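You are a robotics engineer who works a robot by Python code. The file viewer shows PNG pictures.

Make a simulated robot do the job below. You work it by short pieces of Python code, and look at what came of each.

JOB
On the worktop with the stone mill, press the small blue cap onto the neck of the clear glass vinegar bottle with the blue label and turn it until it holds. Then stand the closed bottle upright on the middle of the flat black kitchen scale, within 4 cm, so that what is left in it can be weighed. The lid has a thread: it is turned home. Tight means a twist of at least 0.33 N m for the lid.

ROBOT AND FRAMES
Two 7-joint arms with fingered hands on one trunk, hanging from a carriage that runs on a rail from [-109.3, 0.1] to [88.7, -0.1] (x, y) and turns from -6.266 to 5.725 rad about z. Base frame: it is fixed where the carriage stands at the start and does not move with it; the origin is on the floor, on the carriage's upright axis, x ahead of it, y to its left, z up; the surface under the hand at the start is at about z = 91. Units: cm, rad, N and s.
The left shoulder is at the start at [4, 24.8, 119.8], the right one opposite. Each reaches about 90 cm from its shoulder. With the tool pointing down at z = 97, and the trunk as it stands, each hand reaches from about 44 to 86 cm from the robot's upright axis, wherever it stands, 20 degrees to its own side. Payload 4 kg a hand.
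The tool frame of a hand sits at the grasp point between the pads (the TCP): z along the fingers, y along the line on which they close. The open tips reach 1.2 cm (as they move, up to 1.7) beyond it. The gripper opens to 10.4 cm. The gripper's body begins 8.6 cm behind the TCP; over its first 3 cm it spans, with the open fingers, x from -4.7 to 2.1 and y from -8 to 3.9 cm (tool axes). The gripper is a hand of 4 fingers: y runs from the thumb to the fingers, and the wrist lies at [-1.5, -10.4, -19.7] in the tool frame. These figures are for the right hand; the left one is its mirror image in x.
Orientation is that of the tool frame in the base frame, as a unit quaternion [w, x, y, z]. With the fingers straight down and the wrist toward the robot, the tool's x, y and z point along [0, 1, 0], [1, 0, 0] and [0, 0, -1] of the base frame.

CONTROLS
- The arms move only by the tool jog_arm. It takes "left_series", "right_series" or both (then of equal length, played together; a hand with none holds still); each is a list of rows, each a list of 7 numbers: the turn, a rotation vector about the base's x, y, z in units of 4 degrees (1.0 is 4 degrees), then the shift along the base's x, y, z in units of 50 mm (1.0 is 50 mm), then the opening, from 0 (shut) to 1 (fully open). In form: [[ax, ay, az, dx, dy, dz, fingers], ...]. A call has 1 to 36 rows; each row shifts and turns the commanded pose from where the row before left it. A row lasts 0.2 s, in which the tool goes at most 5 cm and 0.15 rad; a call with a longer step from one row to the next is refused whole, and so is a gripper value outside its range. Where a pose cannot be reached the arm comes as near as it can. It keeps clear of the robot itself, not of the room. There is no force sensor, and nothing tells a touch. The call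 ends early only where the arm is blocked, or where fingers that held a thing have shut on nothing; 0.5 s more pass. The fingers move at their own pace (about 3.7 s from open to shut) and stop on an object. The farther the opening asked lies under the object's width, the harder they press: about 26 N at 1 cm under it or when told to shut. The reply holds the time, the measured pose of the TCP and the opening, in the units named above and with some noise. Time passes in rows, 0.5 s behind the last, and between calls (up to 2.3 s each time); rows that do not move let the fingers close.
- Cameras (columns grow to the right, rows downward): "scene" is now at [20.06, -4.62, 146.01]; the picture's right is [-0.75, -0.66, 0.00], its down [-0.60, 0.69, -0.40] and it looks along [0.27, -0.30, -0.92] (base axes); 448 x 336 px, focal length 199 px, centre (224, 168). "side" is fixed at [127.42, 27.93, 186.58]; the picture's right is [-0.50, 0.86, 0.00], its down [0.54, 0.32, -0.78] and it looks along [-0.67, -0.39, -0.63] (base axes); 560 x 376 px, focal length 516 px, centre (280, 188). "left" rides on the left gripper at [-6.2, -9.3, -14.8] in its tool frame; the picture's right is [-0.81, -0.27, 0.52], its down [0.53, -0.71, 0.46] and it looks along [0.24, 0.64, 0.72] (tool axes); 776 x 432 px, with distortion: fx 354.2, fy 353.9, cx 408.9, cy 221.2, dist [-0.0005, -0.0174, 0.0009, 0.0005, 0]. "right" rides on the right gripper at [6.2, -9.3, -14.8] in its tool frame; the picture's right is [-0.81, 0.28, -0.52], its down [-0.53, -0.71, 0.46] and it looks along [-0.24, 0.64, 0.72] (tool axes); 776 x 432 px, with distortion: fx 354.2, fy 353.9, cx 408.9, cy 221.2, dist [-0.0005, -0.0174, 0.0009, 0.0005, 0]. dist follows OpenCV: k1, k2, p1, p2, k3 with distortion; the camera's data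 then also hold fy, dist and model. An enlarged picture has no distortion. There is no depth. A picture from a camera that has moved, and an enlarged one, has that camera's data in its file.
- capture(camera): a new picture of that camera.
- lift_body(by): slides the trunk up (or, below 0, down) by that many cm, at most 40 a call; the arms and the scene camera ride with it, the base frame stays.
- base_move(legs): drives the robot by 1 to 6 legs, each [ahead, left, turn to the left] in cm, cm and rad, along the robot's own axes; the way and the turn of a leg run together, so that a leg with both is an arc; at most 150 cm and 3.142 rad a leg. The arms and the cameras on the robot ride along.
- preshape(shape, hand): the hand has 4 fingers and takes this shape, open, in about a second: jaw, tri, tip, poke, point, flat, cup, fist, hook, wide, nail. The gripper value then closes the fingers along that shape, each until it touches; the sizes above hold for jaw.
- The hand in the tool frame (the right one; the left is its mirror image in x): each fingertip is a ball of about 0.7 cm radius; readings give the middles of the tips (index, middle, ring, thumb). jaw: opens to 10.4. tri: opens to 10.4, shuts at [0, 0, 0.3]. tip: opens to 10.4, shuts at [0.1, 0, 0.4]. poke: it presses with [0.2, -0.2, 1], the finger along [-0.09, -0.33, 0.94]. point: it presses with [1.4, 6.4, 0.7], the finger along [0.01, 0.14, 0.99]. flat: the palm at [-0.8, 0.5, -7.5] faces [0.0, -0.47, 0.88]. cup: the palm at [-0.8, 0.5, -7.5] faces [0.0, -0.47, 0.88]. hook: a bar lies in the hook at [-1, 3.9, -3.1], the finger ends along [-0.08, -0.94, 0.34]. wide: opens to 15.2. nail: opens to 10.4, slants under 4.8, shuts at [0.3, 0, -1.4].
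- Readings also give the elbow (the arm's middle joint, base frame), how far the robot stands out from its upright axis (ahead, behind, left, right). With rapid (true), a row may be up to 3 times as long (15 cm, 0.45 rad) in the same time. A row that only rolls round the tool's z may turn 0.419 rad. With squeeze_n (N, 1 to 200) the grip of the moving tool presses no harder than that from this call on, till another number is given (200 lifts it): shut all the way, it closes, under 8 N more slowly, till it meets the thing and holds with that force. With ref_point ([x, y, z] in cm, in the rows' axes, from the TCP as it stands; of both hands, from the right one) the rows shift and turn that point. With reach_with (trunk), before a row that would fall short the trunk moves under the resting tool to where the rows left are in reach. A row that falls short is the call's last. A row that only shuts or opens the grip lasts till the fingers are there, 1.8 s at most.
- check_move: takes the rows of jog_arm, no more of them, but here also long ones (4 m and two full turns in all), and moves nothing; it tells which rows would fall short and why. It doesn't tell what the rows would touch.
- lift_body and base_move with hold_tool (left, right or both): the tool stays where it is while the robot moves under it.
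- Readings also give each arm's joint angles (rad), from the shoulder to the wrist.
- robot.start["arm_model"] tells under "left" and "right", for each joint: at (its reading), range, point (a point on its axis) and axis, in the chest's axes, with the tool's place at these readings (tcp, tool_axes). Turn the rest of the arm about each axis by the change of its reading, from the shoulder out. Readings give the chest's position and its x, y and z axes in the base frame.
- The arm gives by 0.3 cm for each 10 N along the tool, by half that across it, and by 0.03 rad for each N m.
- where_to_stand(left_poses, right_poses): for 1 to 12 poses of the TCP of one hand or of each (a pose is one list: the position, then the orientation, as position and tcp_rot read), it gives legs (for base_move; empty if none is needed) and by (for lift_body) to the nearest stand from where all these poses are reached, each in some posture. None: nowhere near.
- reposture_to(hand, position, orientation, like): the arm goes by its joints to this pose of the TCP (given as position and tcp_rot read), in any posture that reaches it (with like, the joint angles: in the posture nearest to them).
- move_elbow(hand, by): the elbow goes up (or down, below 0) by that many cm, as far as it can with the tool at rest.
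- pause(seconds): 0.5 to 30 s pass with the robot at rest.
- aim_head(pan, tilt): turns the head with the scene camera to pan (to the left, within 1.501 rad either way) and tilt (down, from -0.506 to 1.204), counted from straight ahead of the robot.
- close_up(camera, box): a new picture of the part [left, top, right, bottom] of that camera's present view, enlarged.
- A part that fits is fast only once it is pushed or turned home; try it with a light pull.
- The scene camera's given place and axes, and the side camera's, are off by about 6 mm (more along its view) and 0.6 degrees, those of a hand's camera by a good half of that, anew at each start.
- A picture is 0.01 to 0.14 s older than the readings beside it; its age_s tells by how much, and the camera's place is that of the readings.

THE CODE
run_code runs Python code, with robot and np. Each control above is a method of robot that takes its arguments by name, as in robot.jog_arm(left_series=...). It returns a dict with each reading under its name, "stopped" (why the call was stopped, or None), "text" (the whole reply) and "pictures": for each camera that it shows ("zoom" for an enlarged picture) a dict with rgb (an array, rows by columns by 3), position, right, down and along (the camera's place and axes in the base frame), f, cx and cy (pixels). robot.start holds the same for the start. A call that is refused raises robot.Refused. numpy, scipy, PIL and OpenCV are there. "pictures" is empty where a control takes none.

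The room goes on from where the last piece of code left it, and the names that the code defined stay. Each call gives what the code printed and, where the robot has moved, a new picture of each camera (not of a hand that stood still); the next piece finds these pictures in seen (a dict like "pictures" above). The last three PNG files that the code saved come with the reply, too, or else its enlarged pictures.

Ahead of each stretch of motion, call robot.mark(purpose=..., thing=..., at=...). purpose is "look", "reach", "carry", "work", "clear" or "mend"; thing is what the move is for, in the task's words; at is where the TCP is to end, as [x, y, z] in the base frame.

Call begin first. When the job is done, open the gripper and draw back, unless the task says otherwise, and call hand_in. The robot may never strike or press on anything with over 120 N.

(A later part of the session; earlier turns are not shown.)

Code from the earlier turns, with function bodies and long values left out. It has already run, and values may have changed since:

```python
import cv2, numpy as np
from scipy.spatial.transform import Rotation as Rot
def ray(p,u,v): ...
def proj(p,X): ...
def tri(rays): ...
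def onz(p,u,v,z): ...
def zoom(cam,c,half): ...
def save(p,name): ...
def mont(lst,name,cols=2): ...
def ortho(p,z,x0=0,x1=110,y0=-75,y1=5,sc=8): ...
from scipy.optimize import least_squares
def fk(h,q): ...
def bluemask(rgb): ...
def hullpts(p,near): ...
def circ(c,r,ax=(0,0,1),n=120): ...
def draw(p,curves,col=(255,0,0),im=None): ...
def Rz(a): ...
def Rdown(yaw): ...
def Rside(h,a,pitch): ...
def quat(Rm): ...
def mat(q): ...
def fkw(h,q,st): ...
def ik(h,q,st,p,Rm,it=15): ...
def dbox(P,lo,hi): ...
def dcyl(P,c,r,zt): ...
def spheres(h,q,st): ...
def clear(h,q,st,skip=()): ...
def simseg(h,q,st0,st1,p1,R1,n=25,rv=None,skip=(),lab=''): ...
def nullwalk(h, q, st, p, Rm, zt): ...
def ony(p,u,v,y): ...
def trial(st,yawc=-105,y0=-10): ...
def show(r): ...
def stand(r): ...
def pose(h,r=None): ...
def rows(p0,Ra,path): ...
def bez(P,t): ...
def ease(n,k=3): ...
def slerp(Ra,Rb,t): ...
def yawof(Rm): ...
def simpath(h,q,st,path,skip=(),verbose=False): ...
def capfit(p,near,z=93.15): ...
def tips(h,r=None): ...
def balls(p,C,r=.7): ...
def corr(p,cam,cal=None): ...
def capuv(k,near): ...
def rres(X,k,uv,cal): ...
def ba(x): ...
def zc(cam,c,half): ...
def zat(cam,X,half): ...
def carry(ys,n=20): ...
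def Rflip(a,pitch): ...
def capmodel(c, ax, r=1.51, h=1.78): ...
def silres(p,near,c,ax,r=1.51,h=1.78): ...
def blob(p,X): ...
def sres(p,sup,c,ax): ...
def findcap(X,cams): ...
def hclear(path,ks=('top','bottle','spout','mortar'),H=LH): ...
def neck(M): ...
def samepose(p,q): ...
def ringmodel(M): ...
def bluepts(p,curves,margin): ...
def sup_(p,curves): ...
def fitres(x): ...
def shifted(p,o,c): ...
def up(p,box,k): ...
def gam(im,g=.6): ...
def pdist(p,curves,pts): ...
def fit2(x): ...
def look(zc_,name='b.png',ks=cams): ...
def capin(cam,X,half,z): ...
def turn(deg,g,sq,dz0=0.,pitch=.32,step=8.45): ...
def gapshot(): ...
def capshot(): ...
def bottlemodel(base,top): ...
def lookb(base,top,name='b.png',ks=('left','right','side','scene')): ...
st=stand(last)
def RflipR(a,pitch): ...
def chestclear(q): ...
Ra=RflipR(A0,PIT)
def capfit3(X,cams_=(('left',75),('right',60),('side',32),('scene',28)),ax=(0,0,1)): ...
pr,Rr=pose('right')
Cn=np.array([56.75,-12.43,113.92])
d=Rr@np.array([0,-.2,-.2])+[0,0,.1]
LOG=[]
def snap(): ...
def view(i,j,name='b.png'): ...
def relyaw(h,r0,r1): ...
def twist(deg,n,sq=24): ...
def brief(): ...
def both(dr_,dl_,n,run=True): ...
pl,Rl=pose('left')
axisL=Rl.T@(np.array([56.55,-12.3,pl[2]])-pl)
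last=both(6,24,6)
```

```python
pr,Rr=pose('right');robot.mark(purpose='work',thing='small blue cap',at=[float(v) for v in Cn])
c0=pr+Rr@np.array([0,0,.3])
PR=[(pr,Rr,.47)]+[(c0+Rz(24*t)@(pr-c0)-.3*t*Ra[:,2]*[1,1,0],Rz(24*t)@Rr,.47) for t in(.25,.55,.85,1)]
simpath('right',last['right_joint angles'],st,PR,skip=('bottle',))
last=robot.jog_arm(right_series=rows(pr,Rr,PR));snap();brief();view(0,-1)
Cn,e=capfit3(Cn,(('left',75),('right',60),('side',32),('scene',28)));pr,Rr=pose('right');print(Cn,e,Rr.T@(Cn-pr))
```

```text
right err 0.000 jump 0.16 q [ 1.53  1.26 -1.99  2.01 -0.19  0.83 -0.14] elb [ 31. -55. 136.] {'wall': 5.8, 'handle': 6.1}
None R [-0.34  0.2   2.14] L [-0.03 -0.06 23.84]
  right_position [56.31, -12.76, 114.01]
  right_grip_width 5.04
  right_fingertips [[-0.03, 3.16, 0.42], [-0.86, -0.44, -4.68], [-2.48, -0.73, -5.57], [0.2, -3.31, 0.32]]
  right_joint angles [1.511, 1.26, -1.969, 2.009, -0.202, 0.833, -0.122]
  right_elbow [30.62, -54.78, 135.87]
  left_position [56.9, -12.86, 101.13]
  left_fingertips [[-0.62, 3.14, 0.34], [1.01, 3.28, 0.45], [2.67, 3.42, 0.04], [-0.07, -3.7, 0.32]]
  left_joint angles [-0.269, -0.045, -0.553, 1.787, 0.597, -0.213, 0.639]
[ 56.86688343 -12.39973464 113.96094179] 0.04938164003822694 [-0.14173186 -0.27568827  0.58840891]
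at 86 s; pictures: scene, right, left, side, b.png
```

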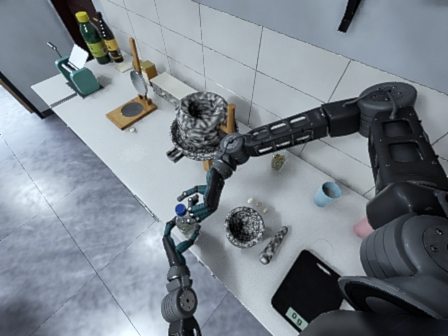

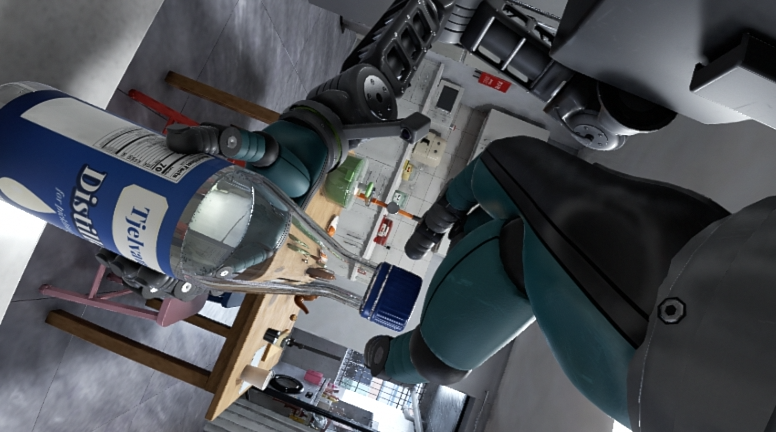

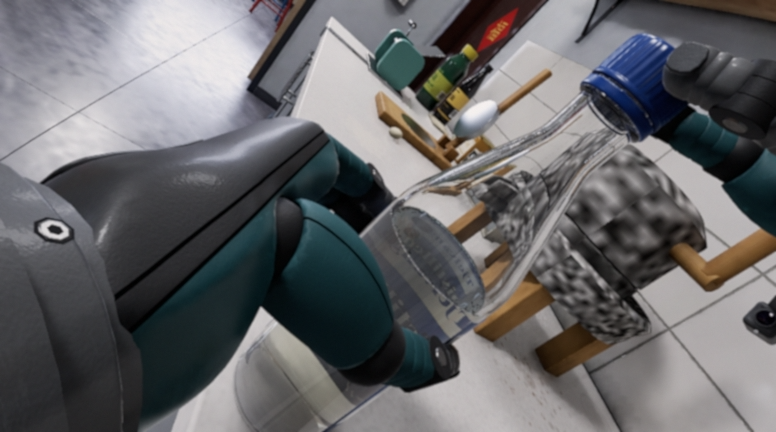

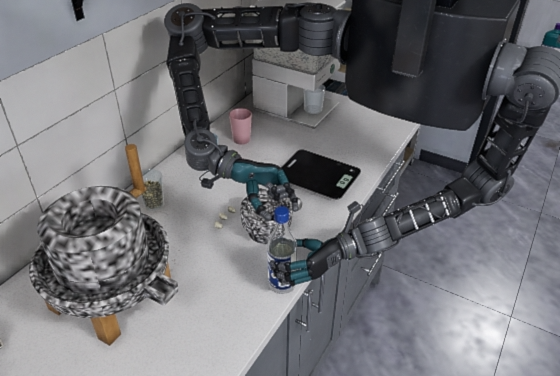

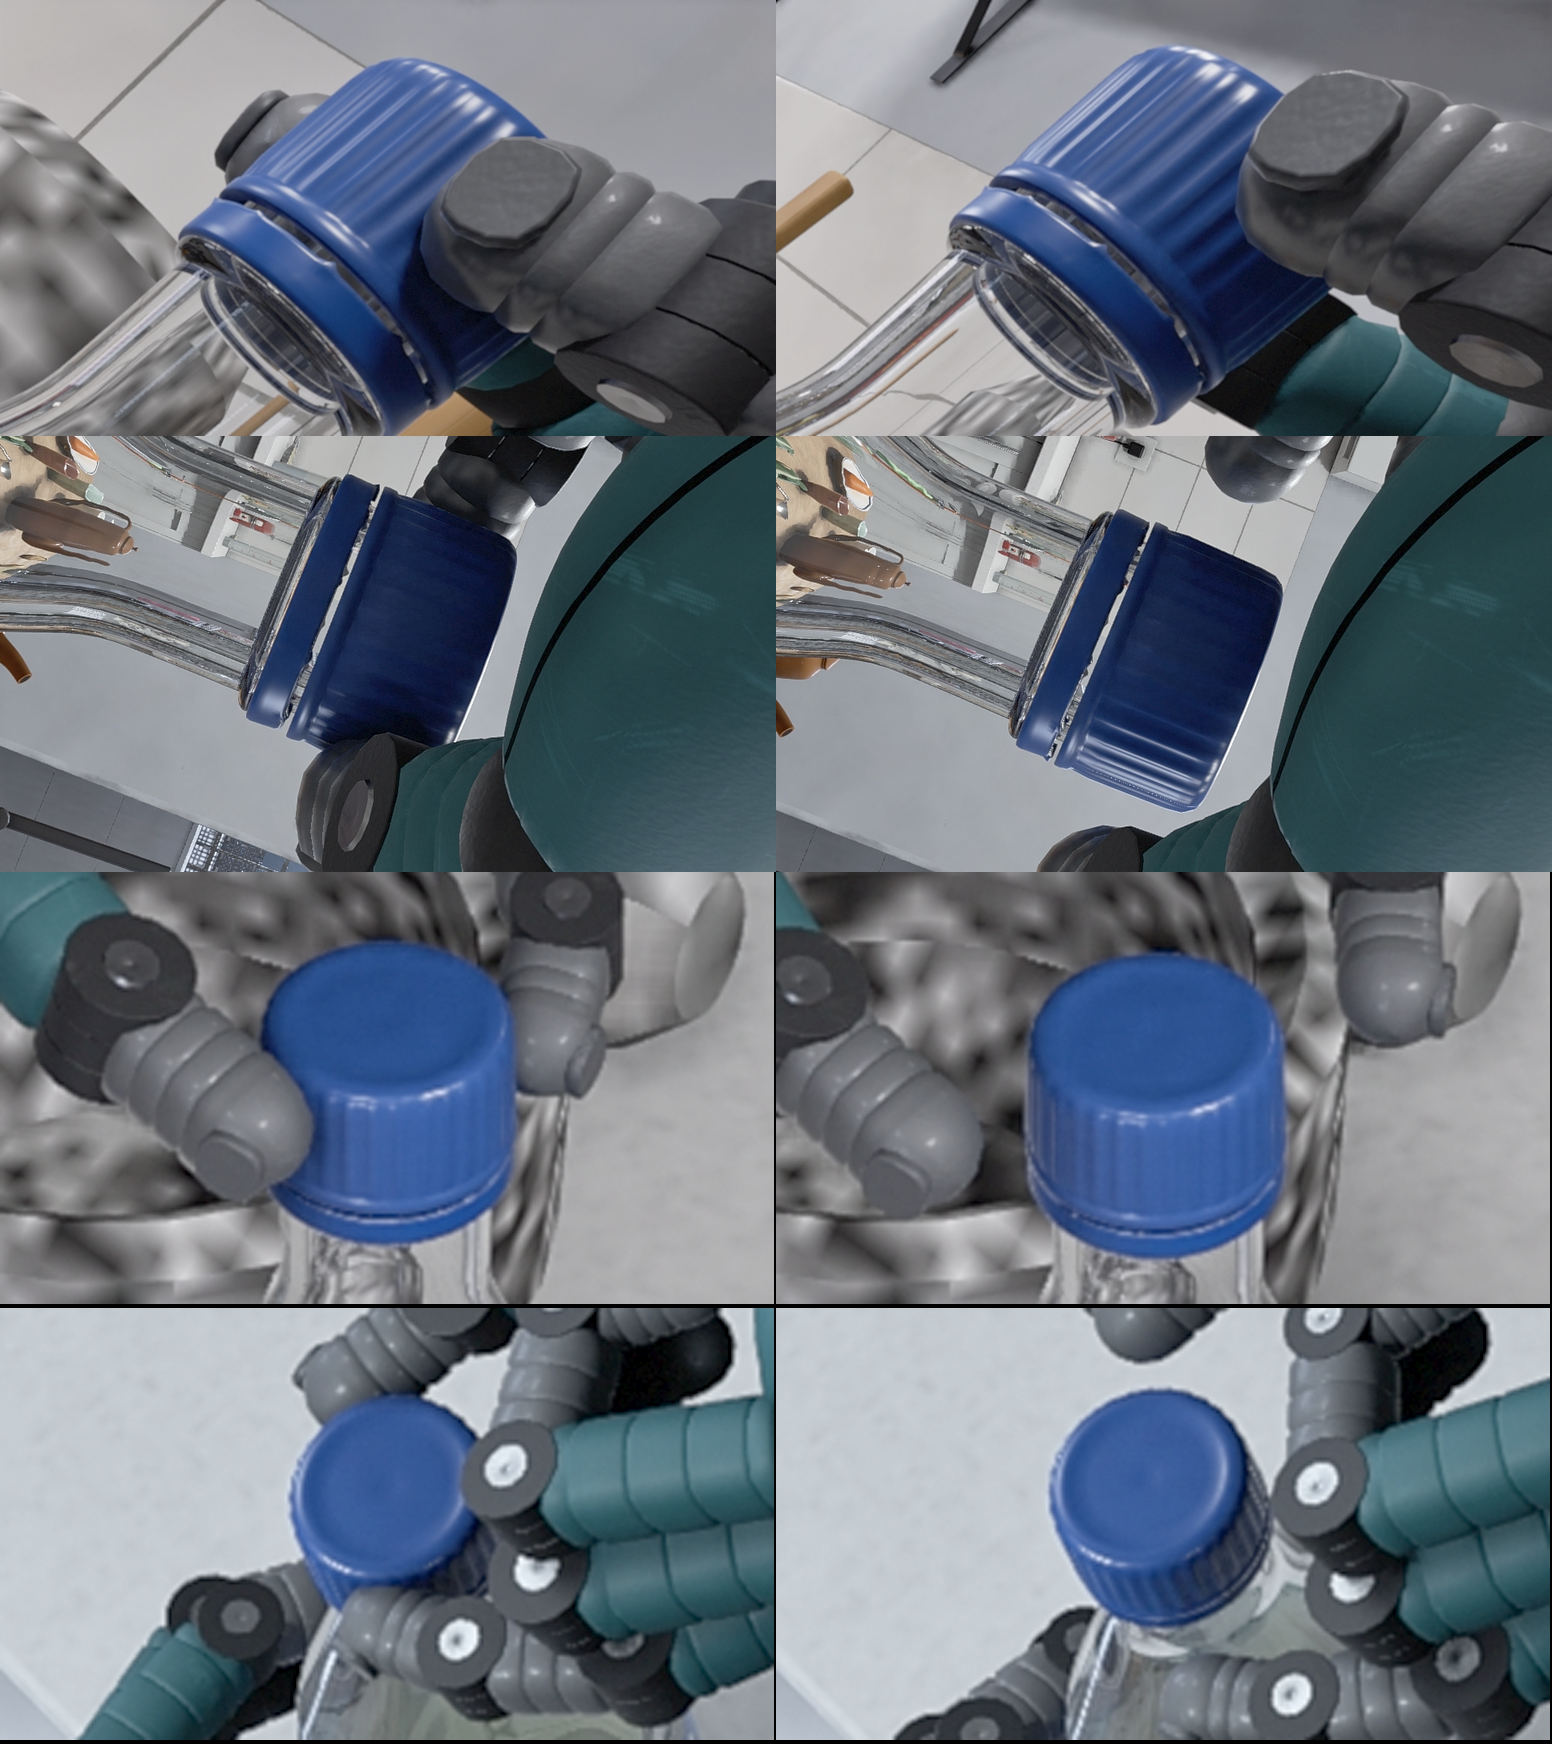

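```python
pr,Rr=pose('right');fw=Rr[:,2]*[1,1,0];fw/=np.linalg.norm(fw)
d=.17*fw-.08*Rr[:,1]+[0,0,.05]
robot.mark(purpose='work',thing='small blue cap',at=[float(v) for v in Cn])
last=robot.jog_arm(right_series=[[0,0,0,*map(float,d/5),.36]]+[[0,0,0,0,0,0,0.]]*5,squeeze_n=200);snap();brief();I0=len(LOG)-1
def twist(deg,n):
    pr,Rr=pose('right');ref=Rr@np.array([0,-.2,.3])
    return robot.jog_arm(right_series=[[0,0,float(-deg/n/4),0,0,0,0.]]*n,ref_point=[float(v) for v in ref])
last=twist(7,2);snap();brief();view(-2,-1)
```

```text
None R [-0.49  0.09  1.94] L [-1.000e-02  1.700e-01  2.386e+01]
  right_position [56.62, -12.59, 114.02]
  right_grip_width 2.45
  right_fingertips [[0.04, 1.86, 0.35], [-0.8, -0.42, -5.79], [-2.41, -0.55, -6.5], [0.05, -2.14, 0.34]]
  right_joint angles [1.51, 1.253, -1.967, 2.005, -0.201, 0.826, -0.12]
  right_elbow [31.04, -54.5, 135.87]
  left_position [56.85, -12.89, 101.15]
  left_fingertips [[-0.62, 3.14, 0.34], [1.01, 3.28, 0.45], [2.67, 3.42, 0.04], [-0.14, -3.68, 0.36]]
  left_joint angles [-0.271, -0.049, -0.552, 1.787, 0.595, -0.216, 0.639]
None R [-0.43  0.49 -5.16] L [-0.07  0.24 23.8 ]
  right_position [56.6, -12.54, 114.03]
  right_grip_width 2.38
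  right_fingertips [[-0.03, 1.8, 0.38], [-0.79, -0.33, -5.81], [-2.61, -0.57, -6.58], [0.05, -2.14, 0.34]]
  right_joint angles [1.489, 1.309, -1.962, 2.093, -0.185, 0.677, -0.117]
  right_elbow [29.21, -55.51, 135.81]
  left_position [56.89, -12.87, 101.15]
  left_fingertips [[-0.62, 3.14, 0.34], [1.01, 3.28, 0.45], [2.67, 3.42, 0.04], [0.01, -3.68, 0.35]]
  left_joint angles [-0.269, -0.047, -0.552, 1.789, 0.599, -0.22, 0.641]
at 89 s; pictures: scene, right, side, b.png
```

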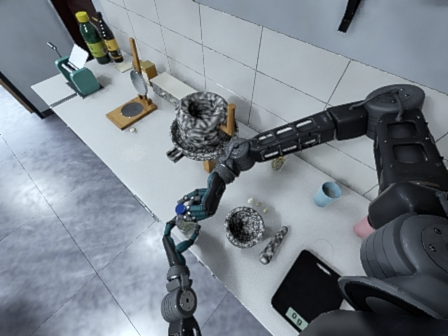

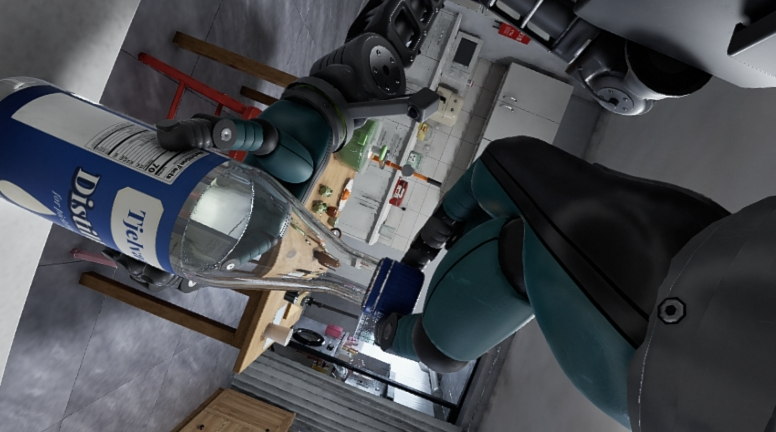

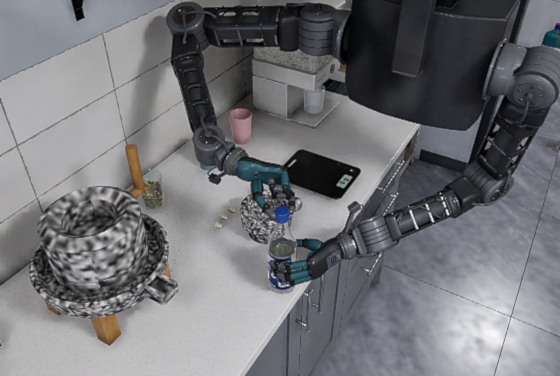

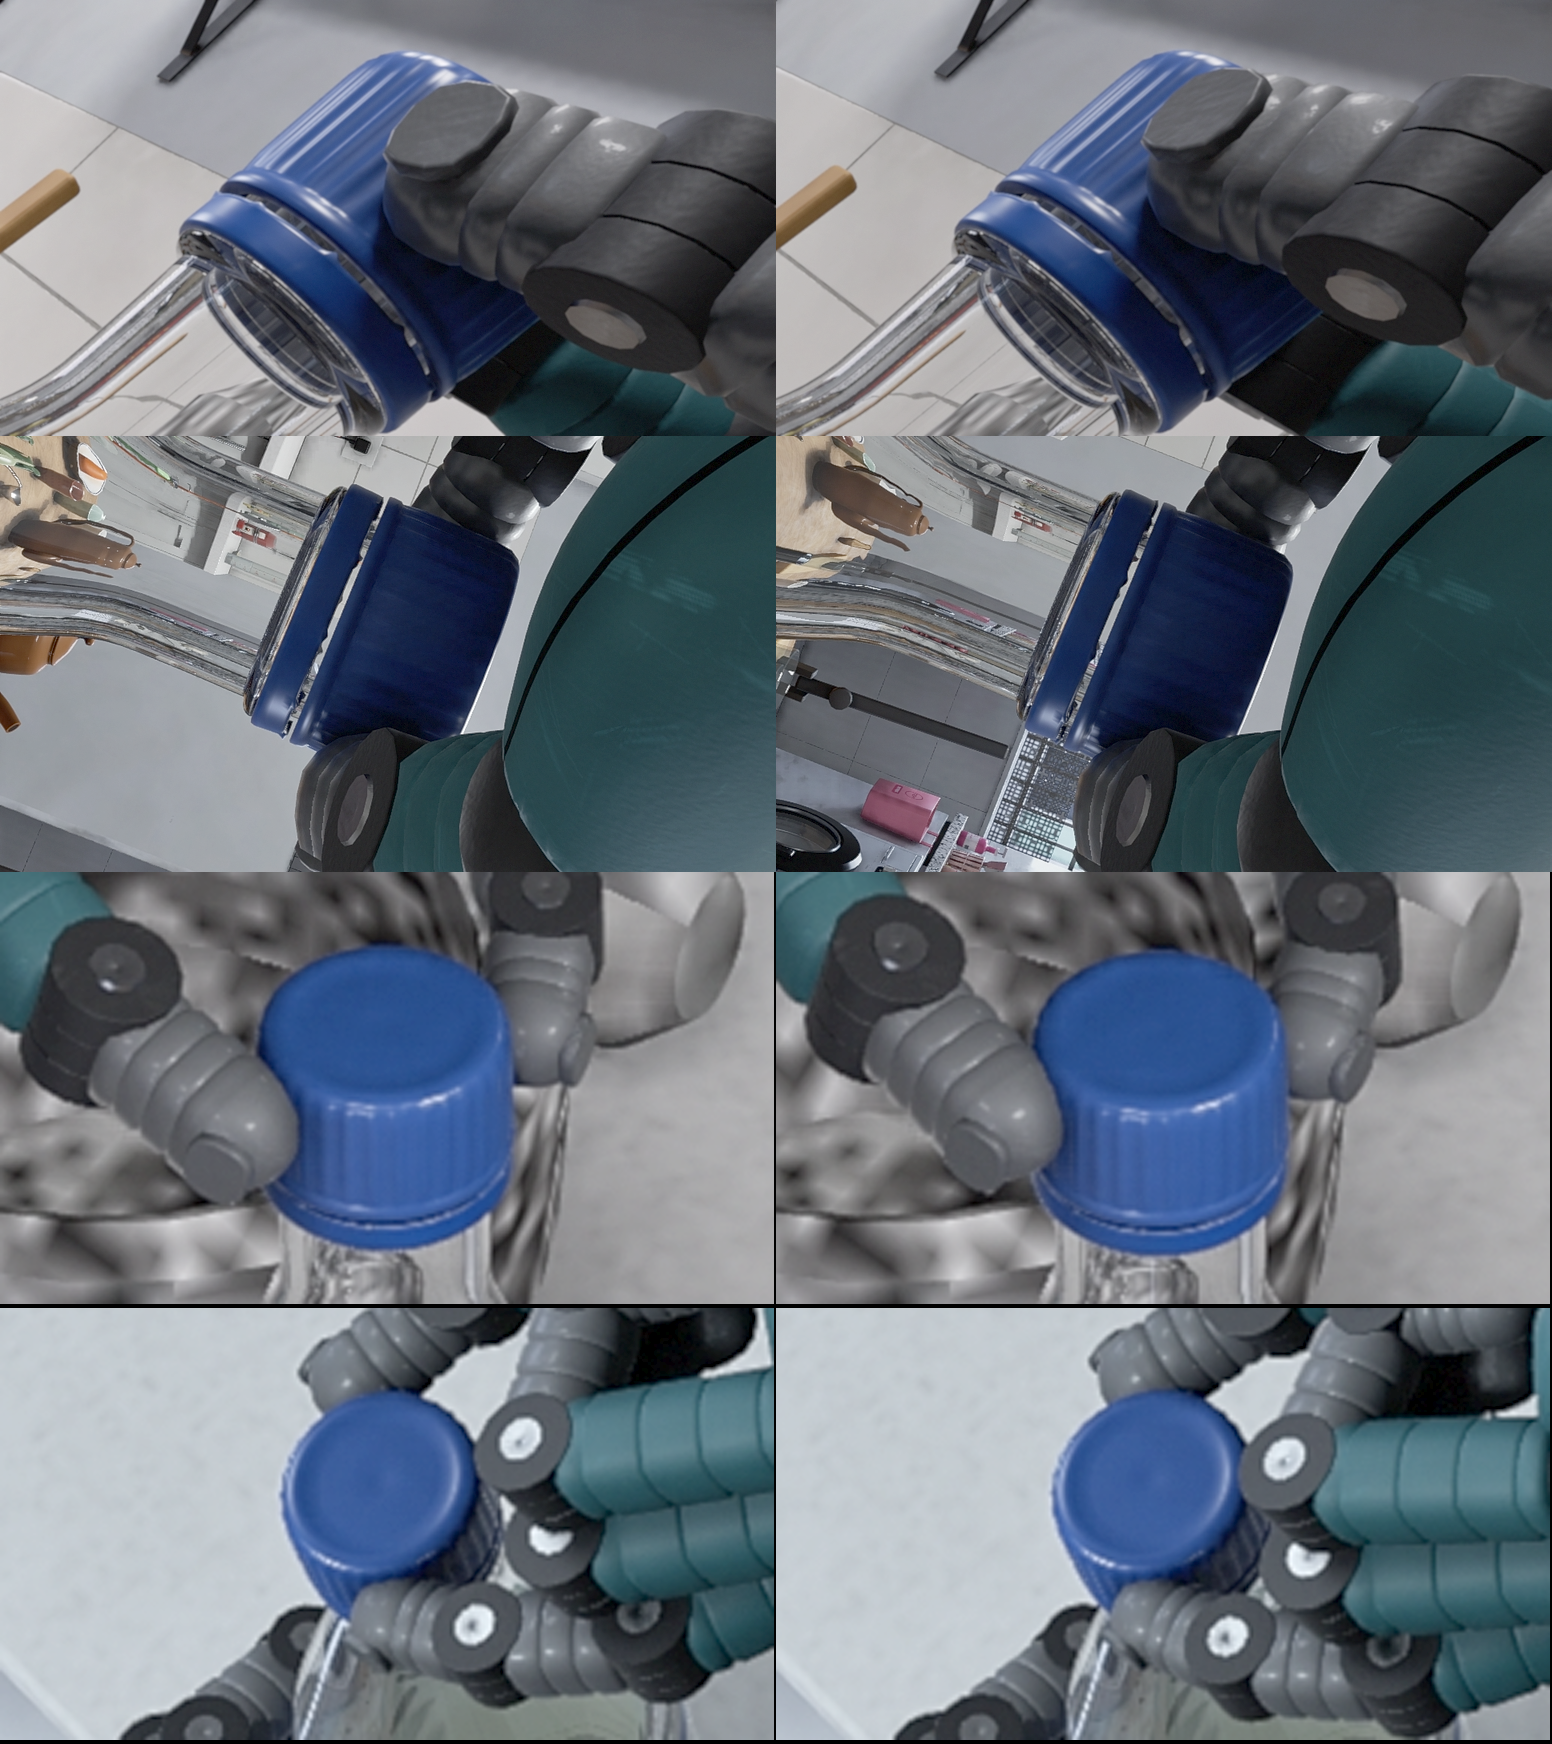

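```python
P3L=corr(LOG[3]['L'],'left')
pts=[(216,177),(262,128),(330,70),(375,48),(410,47),(450,58),(490,80),(545,292),(500,335),(452,378),(440,388)]
rL=least_squares(lambda x:np.r_[pdist(P3L,capmodel(x[:3],[x[3],x[4],1],1.56,1.75),pts)/.01,(x[:3]-Cn)/.4,x[3:]/.03],np.r_[Cn,0,0]).x;print(rL)
axU=np.array([rL[3],rL[4],1]);axU/=np.linalg.norm(axU);e1=P3L['position']-rL[:3];e1-=axU*(e1@axU);e1/=np.linalg.norm(e1);e2=np.cross(axU,e1)
def unwrap(img,ref=LOG[3]['L']['rgb']):
    g=lambda a:cv2.cvtColor(a,cv2.COLOR_RGB2GRAY).astype(np.float32)
    tpl=g(ref)[200:270,165:260];m=cv2.matchTemplate(g(img),tpl,cv2.TM_CCOEFF_NORMED);m=cv2.resize(m,None,fx=4,fy=4,interpolation=cv2.INTER_CUBIC);_,mx,_,loc=cv2.minMaxLoc(m)
    sh=np.array([(loc[0]+.5)/4-.5-165,(loc[1]+.5)/4-.5-200])
    th=np.radians(np.arange(-75,75,.1));hs=np.arange(.8,-1.35,-.015)
    TH,HS=np.meshgrid(th,hs);X=rL[:3]+1.53*(np.cos(TH)[...,None]*e1+np.sin(TH)[...,None]*e2)+HS[...,None]*axU
    uv=(proj(P3L,X.reshape(-1,3))+sh).astype(np.float32)
    out=cv2.remap(gam(img,.7),uv[:,0].reshape(TH.shape),uv[:,1].reshape(TH.shape),cv2.INTER_CUBIC)
    for a in range(50,1500,100):out[:8,a]=(255,0,0)
    return out
save(np.vstack([unwrap(e['L']['rgb']) for e in LOG]),'a.png')
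```

```text
[ 5.65547588e+01 -1.21847813e+01  1.13861180e+02  8.47880461e-02
 -1.38125640e-03]
at 89 s; pictures: a.png
```

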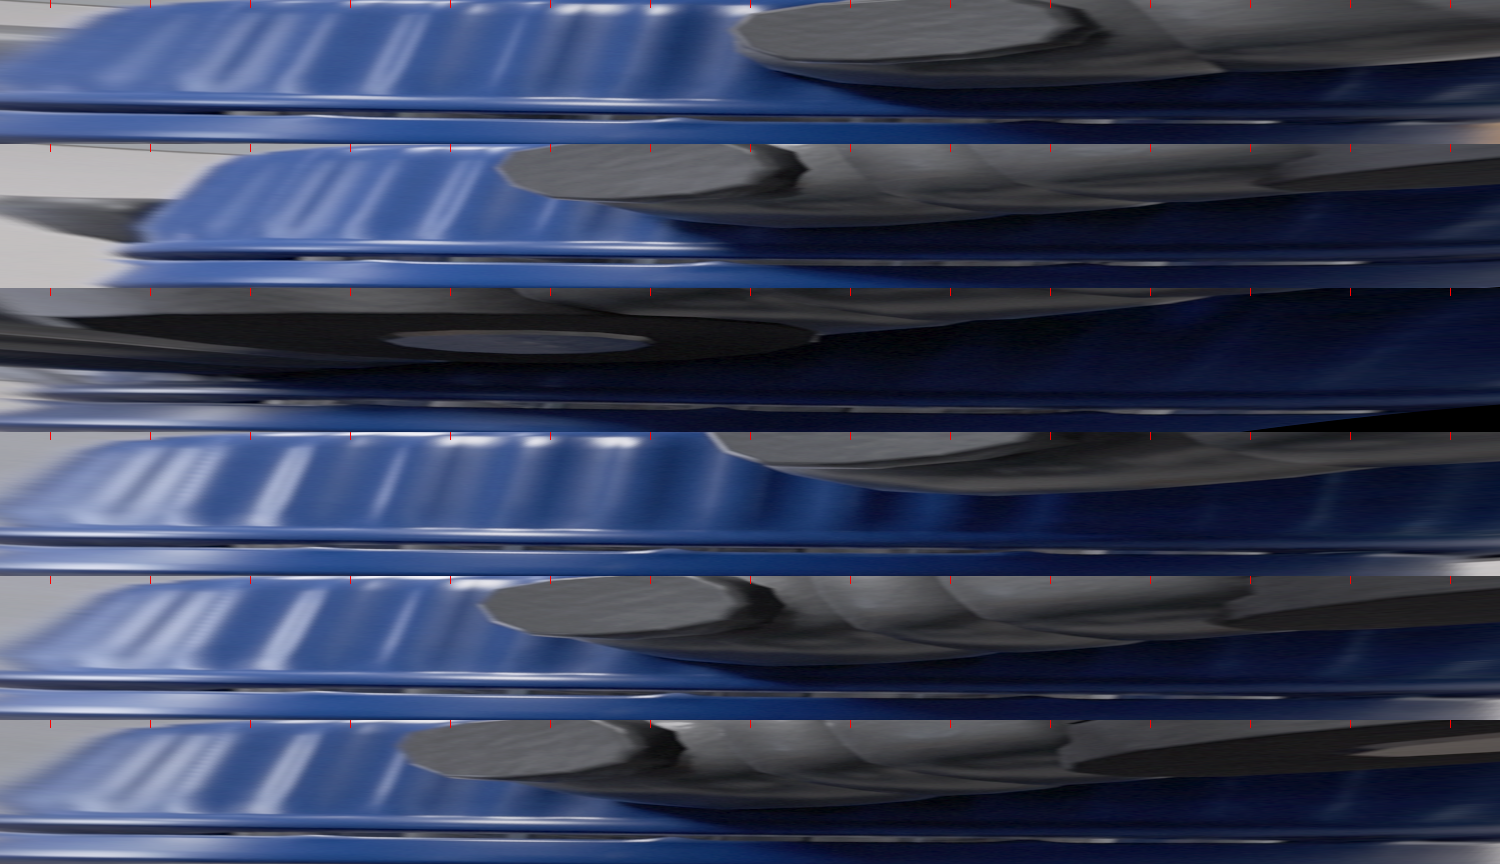

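```python
pr0,Rr0=pose('right');r0=last;hx=Rr0@np.array([0,.6,.8])
robot.mark(purpose='work',thing='small blue cap',at=[float(v) for v in pr0+[0,0,1]])
def pull(d):
    v=-Rr0[:,0]*.6+np.array([0,0,.4]);v=v/v[2]*d
    r=robot.jog_arm(right_series=[[0,0,0,*map(float,v/10),0.]]*2)
    p,Rm=pose('right',r);print(r['stopped'],'moved',np.round(p-pr0,2),'roll',round(float(relyaw('right',r0,r)@hx),2),relyaw('right',r0,r),'tips',r['right_fingertips'][0],r['right_fingertips'][3],r['right_joint angles'])
    print('   left',np.round(pose('left',r)[0]-pose('left',r0)[0],2),relyaw('left',r0,r),r['left_fingertips'],r['left_joint angles']);return r
last=pull(.6);snap();view(-2,-1)
```

```text
None moved [0.   0.07 0.26] roll -0.52 [ 0.08 -0.49  0.2 ] tips [0.09, 1.66, 0.35] [0.16, -2.22, 0.39] [1.494, 1.309, -1.957, 2.094, -0.188, 0.679, -0.108]
   left [-0.01  0.    0.02] [ 0.04  0.08 -0.17] [[-0.75, 3.2, 0.4], [1.01, 3.28, 0.45], [2.67, 3.42, 0.04], [0.01, -3.68, 0.35]] [-0.267, -0.047, -0.552, 1.789, 0.599, -0.222, 0.641]
at 90 s; pictures: scene, right, side, b.png
```

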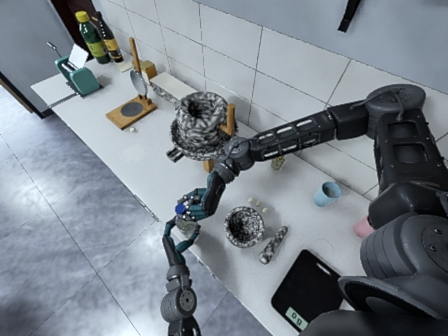

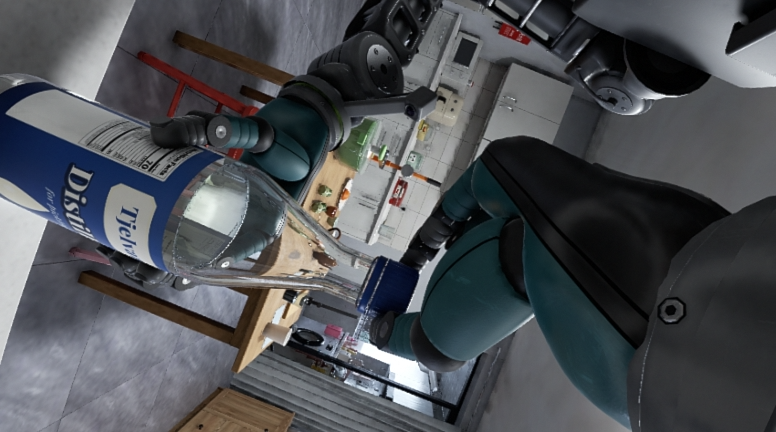

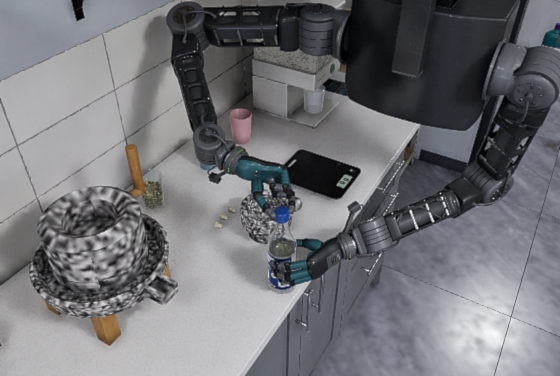

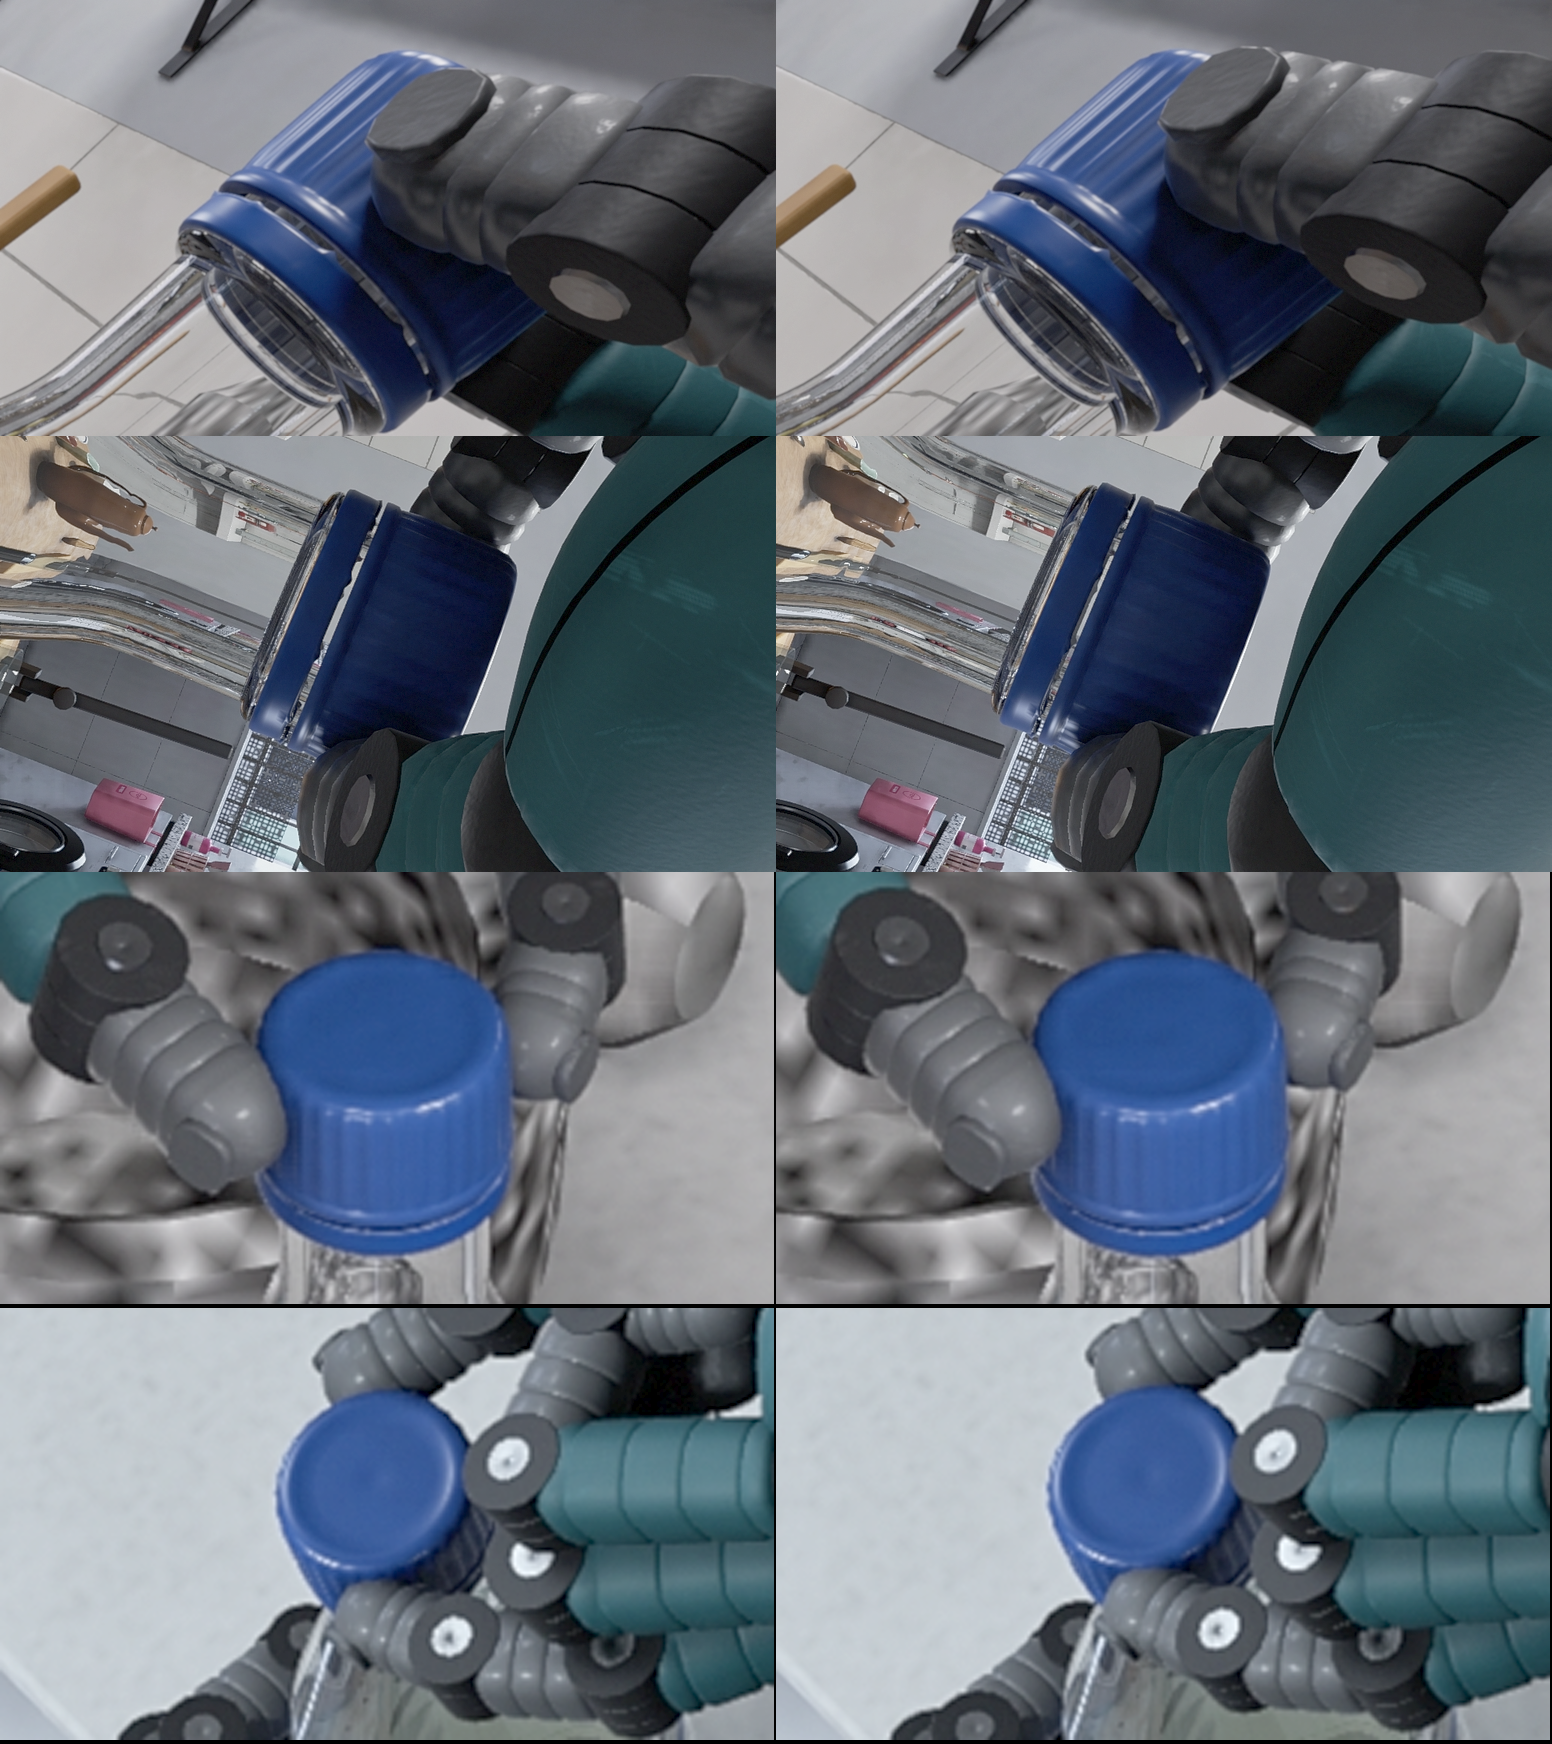

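```python
q0=np.array(r0['right_joint angles']);q1=np.array(last['right_joint angles'])
p0,R0_,pts,axs=fkw('right',q0,st);v=-Rr0[:,0]*.6+np.array([0,0,.4]);v=v/v[2]*.6
J=np.r_[np.cross(axs,p0-pts).T/30,axs.T];dq=np.linalg.pinv(J)@np.r_[v/30,0,0,0]
print('cmd dq',np.round(dq,4));print('meas dq',np.round(q1-q0,4));print('defl',np.round(q1-q0-dq,4))
print('tau per 10N down',np.round(np.cross(axs,p0-pts)@np.array([0,0,-10])/100,2))
p1,R1_,_,_=fkw('right',q1,st);print(p1-p0,np.degrees(Rot.from_matrix(R1_@R0_.T).as_rotvec()))
# joint deflections of both arms through the log
for i,e in enumerate(LOG):
    r=e['r'];print(i,r['time'],np.round(fkw('left',r['left_joint angles'],st)[0],2),np.round(fkw('right',r['right_joint angles'],st)[0],2),r['chest position'],r['right_grip_width'])
# finger shifts in the right camera
g=lambda a:cv2.cvtColor(gam(a,.6),cv2.COLOR_RGB2GRAY).astype(np.float32)
def tm(ref,img,box):
    x0,y0,x1,y1=box;m=cv2.matchTemplate(g(img),g(ref)[y0:y1,x0:x1],cv2.TM_CCOEFF_NORMED);m=cv2.resize(m,None,fx=8,fy=8,interpolation=cv2.INTER_CUBIC);_,mx,_,loc=cv2.minMaxLoc(m)
    return np.round([(loc[0]+.5)/8-.5-x0,(loc[1]+.5)/8-.5-y0,mx],2)
for i in range(len(LOG)): print(i,'thumb',tm(LOG[4]['R']['rgb'],LOG[i]['R']['rgb'],(330,320,420,410)),'index',tm(LOG[4]['R']['rgb'],LOG[i]['R']['rgb'],(450,15,530,80)))
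```

```text
cmd dq [ 0.0139  0.0032  0.002   0.0073 -0.0062 -0.0006  0.0202]
meas dq [ 0.005  0.     0.005  0.001 -0.003  0.002  0.009]
defl [-0.0089 -0.0032  0.003  -0.0063  0.0032  0.0026 -0.0112]
tau per 10N down [-3.84  0.1  -4.02 -1.62 -1.02 -0.57  0.31]
[0.12431267 0.0564388  0.36272644] [ 0.04302687 -0.15051146  0.08738755]
0 81.0 [ 56.79 -13.05 101.32] [ 56.61 -12.34 114.13] [14.06, -0.0, 137.84] 2.67
1 82.0 [ 56.76 -13.06 101.26] [ 56.6  -12.34 114.3 ] [14.03, -0.0, 137.84] 2.52
2 83.6 [ 56.7  -13.18 101.3 ] [ 56.81 -12.36 114.11] [13.98, 0.03, 137.93] 2.21
3 85.9 [ 57.05 -12.85 101.1 ] [ 56.42 -12.74 114.08] [14.0, 0.05, 137.92] 5.04
4 88.4 [ 57.01 -12.92 101.1 ] [ 56.67 -12.6  114.03] [13.98, 0.05, 137.92] 2.45
5 89.4 [ 57.03 -12.91 101.19] [ 56.6  -12.52 114.06] [13.99, 0.05, 137.92] 2.38
6 90.3 [ 57.08 -12.93 101.24] [ 56.72 -12.46 114.43] [13.96, 0.05, 137.9] 2.37
0 thumb [0.44 5.56 0.98] index [-4.19 -0.44  0.97]
1 thumb [0.44 2.81 0.92] index [-2.44  2.31  0.93]
2 thumb [ 14.19 -32.31   0.81] index [36.81 18.44  0.63]
3 thumb [-183.56 -263.19    0.53] index [-68.81 226.69   0.66]
4 thumb [ 0.06 -0.06  1.  ] index [0.06 0.06 1.  ]
5 thumb [2.31 0.56 0.97] index [0.06 1.44 0.97]
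6 thumb [-12.94  -7.56   0.89] index [-6.19  2.69  0.96]
at 90 s; pictures: none, as the robot has not moved
```

```python
last=robot.pause(seconds=1.0);snap();brief()
for i in range(4,len(LOG)): print(i,'thumb',tm(LOG[4]['R']['rgb'],LOG[i]['R']['rgb'],(330,320,420,410)),'index',tm(LOG[4]['R']['rgb'],LOG[i]['R']['rgb'],(450,15,530,80)),'cap',tm(LOG[4]['R']['rgb'],LOG[i]['R']['rgb'],(430,110,525,220)),
   'L cap',tm(LOG[4]['L']['rgb'],LOG[i]['L']['rgb'],(165,200,260,270)),'L bg',tm(LOG[4]['L']['rgb'],LOG[i]['L']['rgb'],(140,20,230,100)),'S cap',tm(LOG[4]['S']['rgb'],LOG[i]['S']['rgb'],(255,130,305,160)))
```

```text
None R [-0.22 -0.01 -4.86] L [ 0.05  0.24 23.69]
  right_position [56.55, -12.48, 114.32]
  right_grip_width 2.43
  right_fingertips [[0.12, 1.83, 0.29], [-0.85, -0.17, -5.84], [-2.61, -0.57, -6.58], [0.26, -2.17, 0.33]]
  right_joint angles [1.494, 1.309, -1.957, 2.094, -0.187, 0.679, -0.11]
  right_elbow [29.29, -55.33, 135.77]
  left_position [56.89, -12.87, 101.16]
  left_fingertips [[-0.75, 3.2, 0.4], [1.01, 3.28, 0.45], [2.67, 3.42, 0.04], [0.01, -3.68, 0.35]]
  left_joint angles [-0.267, -0.047, -0.552, 1.787, 0.6, -0.222, 0.641]
4 thumb [ 0.06 -0.06  1.  ] index [0.06 0.06 1.  ] cap [-0.06  0.06  1.  ] L cap [-0.06 -0.06  1.  ] L bg [-0.31  0.44  1.  ] S cap [-0.06 -0.06  1.  ]
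5 thumb [2.31 0.56 0.97] index [0.06 1.44 0.97] cap [-2.56  5.44  0.99] L cap [-0.69 -0.44  1.  ] L bg [ 1.44 -4.44  1.  ] S cap [0.44 0.94 0.95]
6 thumb [-12.94  -7.56   0.89] index [-6.19  2.69  0.96] cap [-25.31  -5.44   0.97] L cap [-2.69 -1.56  1.  ] L bg [ 0.56 -5.31  1.  ] S cap [0.44 1.19 0.94]
7 thumb [-18.69 -12.69   0.84] index [-16.56  -3.31   0.95] cap [-33.56 -11.06   0.97] L cap [-3.06 -1.81  0.99] L bg [ 0.44 -5.44  1.  ] S cap [0.56 1.31 0.94]
at 91 s; pictures: scene, side, 349_zoom.png, 350_zoom.png, 351_zoom.png
```

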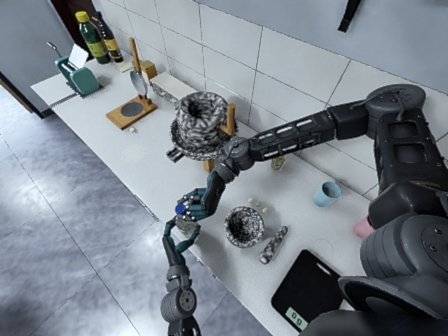

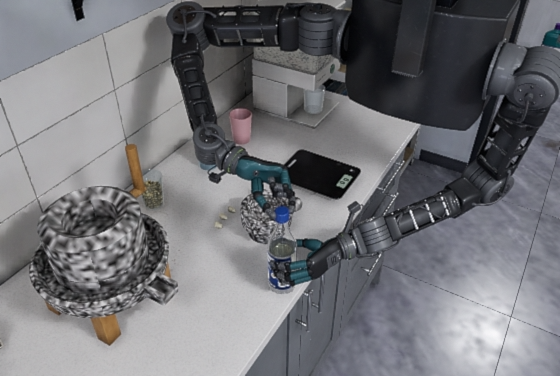

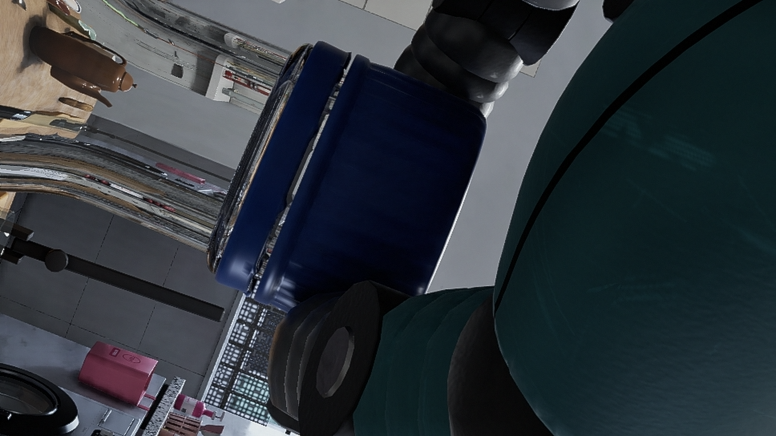

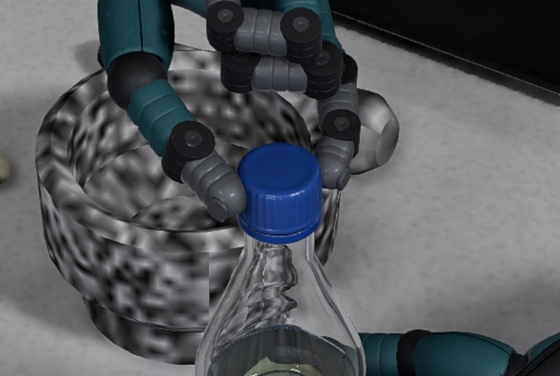

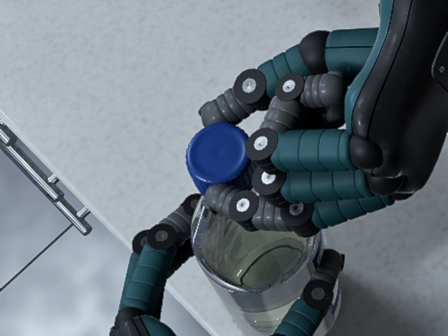

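```python
def rep(i0=4):
    for i in range(i0,len(LOG)): print(i,'thumb',tm(LOG[4]['R']['rgb'],LOG[i]['R']['rgb'],(330,320,420,410)),'index',tm(LOG[4]['R']['rgb'],LOG[i]['R']['rgb'],(450,15,530,80)),'cap',tm(LOG[4]['R']['rgb'],LOG[i]['R']['rgb'],(430,110,525,220)),
   'L cap',tm(LOG[4]['L']['rgb'],LOG[i]['L']['rgb'],(165,200,260,270)),'L bg',tm(LOG[4]['L']['rgb'],LOG[i]['L']['rgb'],(140,20,230,100)),'S cap',tm(LOG[4]['S']['rgb'],LOG[i]['S']['rgb'],(255,130,305,160)))
robot.mark(purpose='work',thing='small blue cap',at=[float(v) for v in pr0+[0,0,1]])
last=pull(.55);snap();rep(6);view(-2,-1)
```

```text
None moved [0.04 0.27 0.78] roll -0.5 [ 0.17 -0.45  0.26] tips [0.33, 1.71, 0.33] [0.44, -2.23, 0.29] [1.503, 1.307, -1.953, 2.098, -0.192, 0.677, -0.093]
   left [ 0.17 -0.11  0.27] [-0.24 -0.02 -0.13] [[-0.75, 3.2, 0.4], [1.01, 3.28, 0.45], [2.67, 3.42, 0.04], [-0.06, -3.67, 0.33]] [-0.267, -0.047, -0.552, 1.791, 0.6, -0.223, 0.642]
6 thumb [-12.94  -7.56   0.89] index [-6.19  2.69  0.96] cap [-25.31  -5.44   0.97] L cap [-2.69 -1.56  1.  ] L bg [ 0.56 -5.31  1.  ] S cap [0.44 1.19 0.94]
7 thumb [-18.69 -12.69   0.84] index [-16.56  -3.31   0.95] cap [-33.56 -11.06   0.97] L cap [-3.06 -1.81  0.99] L bg [ 0.44 -5.44  1.  ] S cap [0.56 1.31 0.94]
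8 thumb [-24.81 -17.56   0.79] index [-19.44  -3.56   0.94] cap [-41.69 -19.31   0.96] L cap [ -6.06 -11.31   0.99] L bg [-4.44  2.44  1.  ] S cap [-0.19 -0.44  0.95]
at 92 s; pictures: scene, right, side, b.png
```

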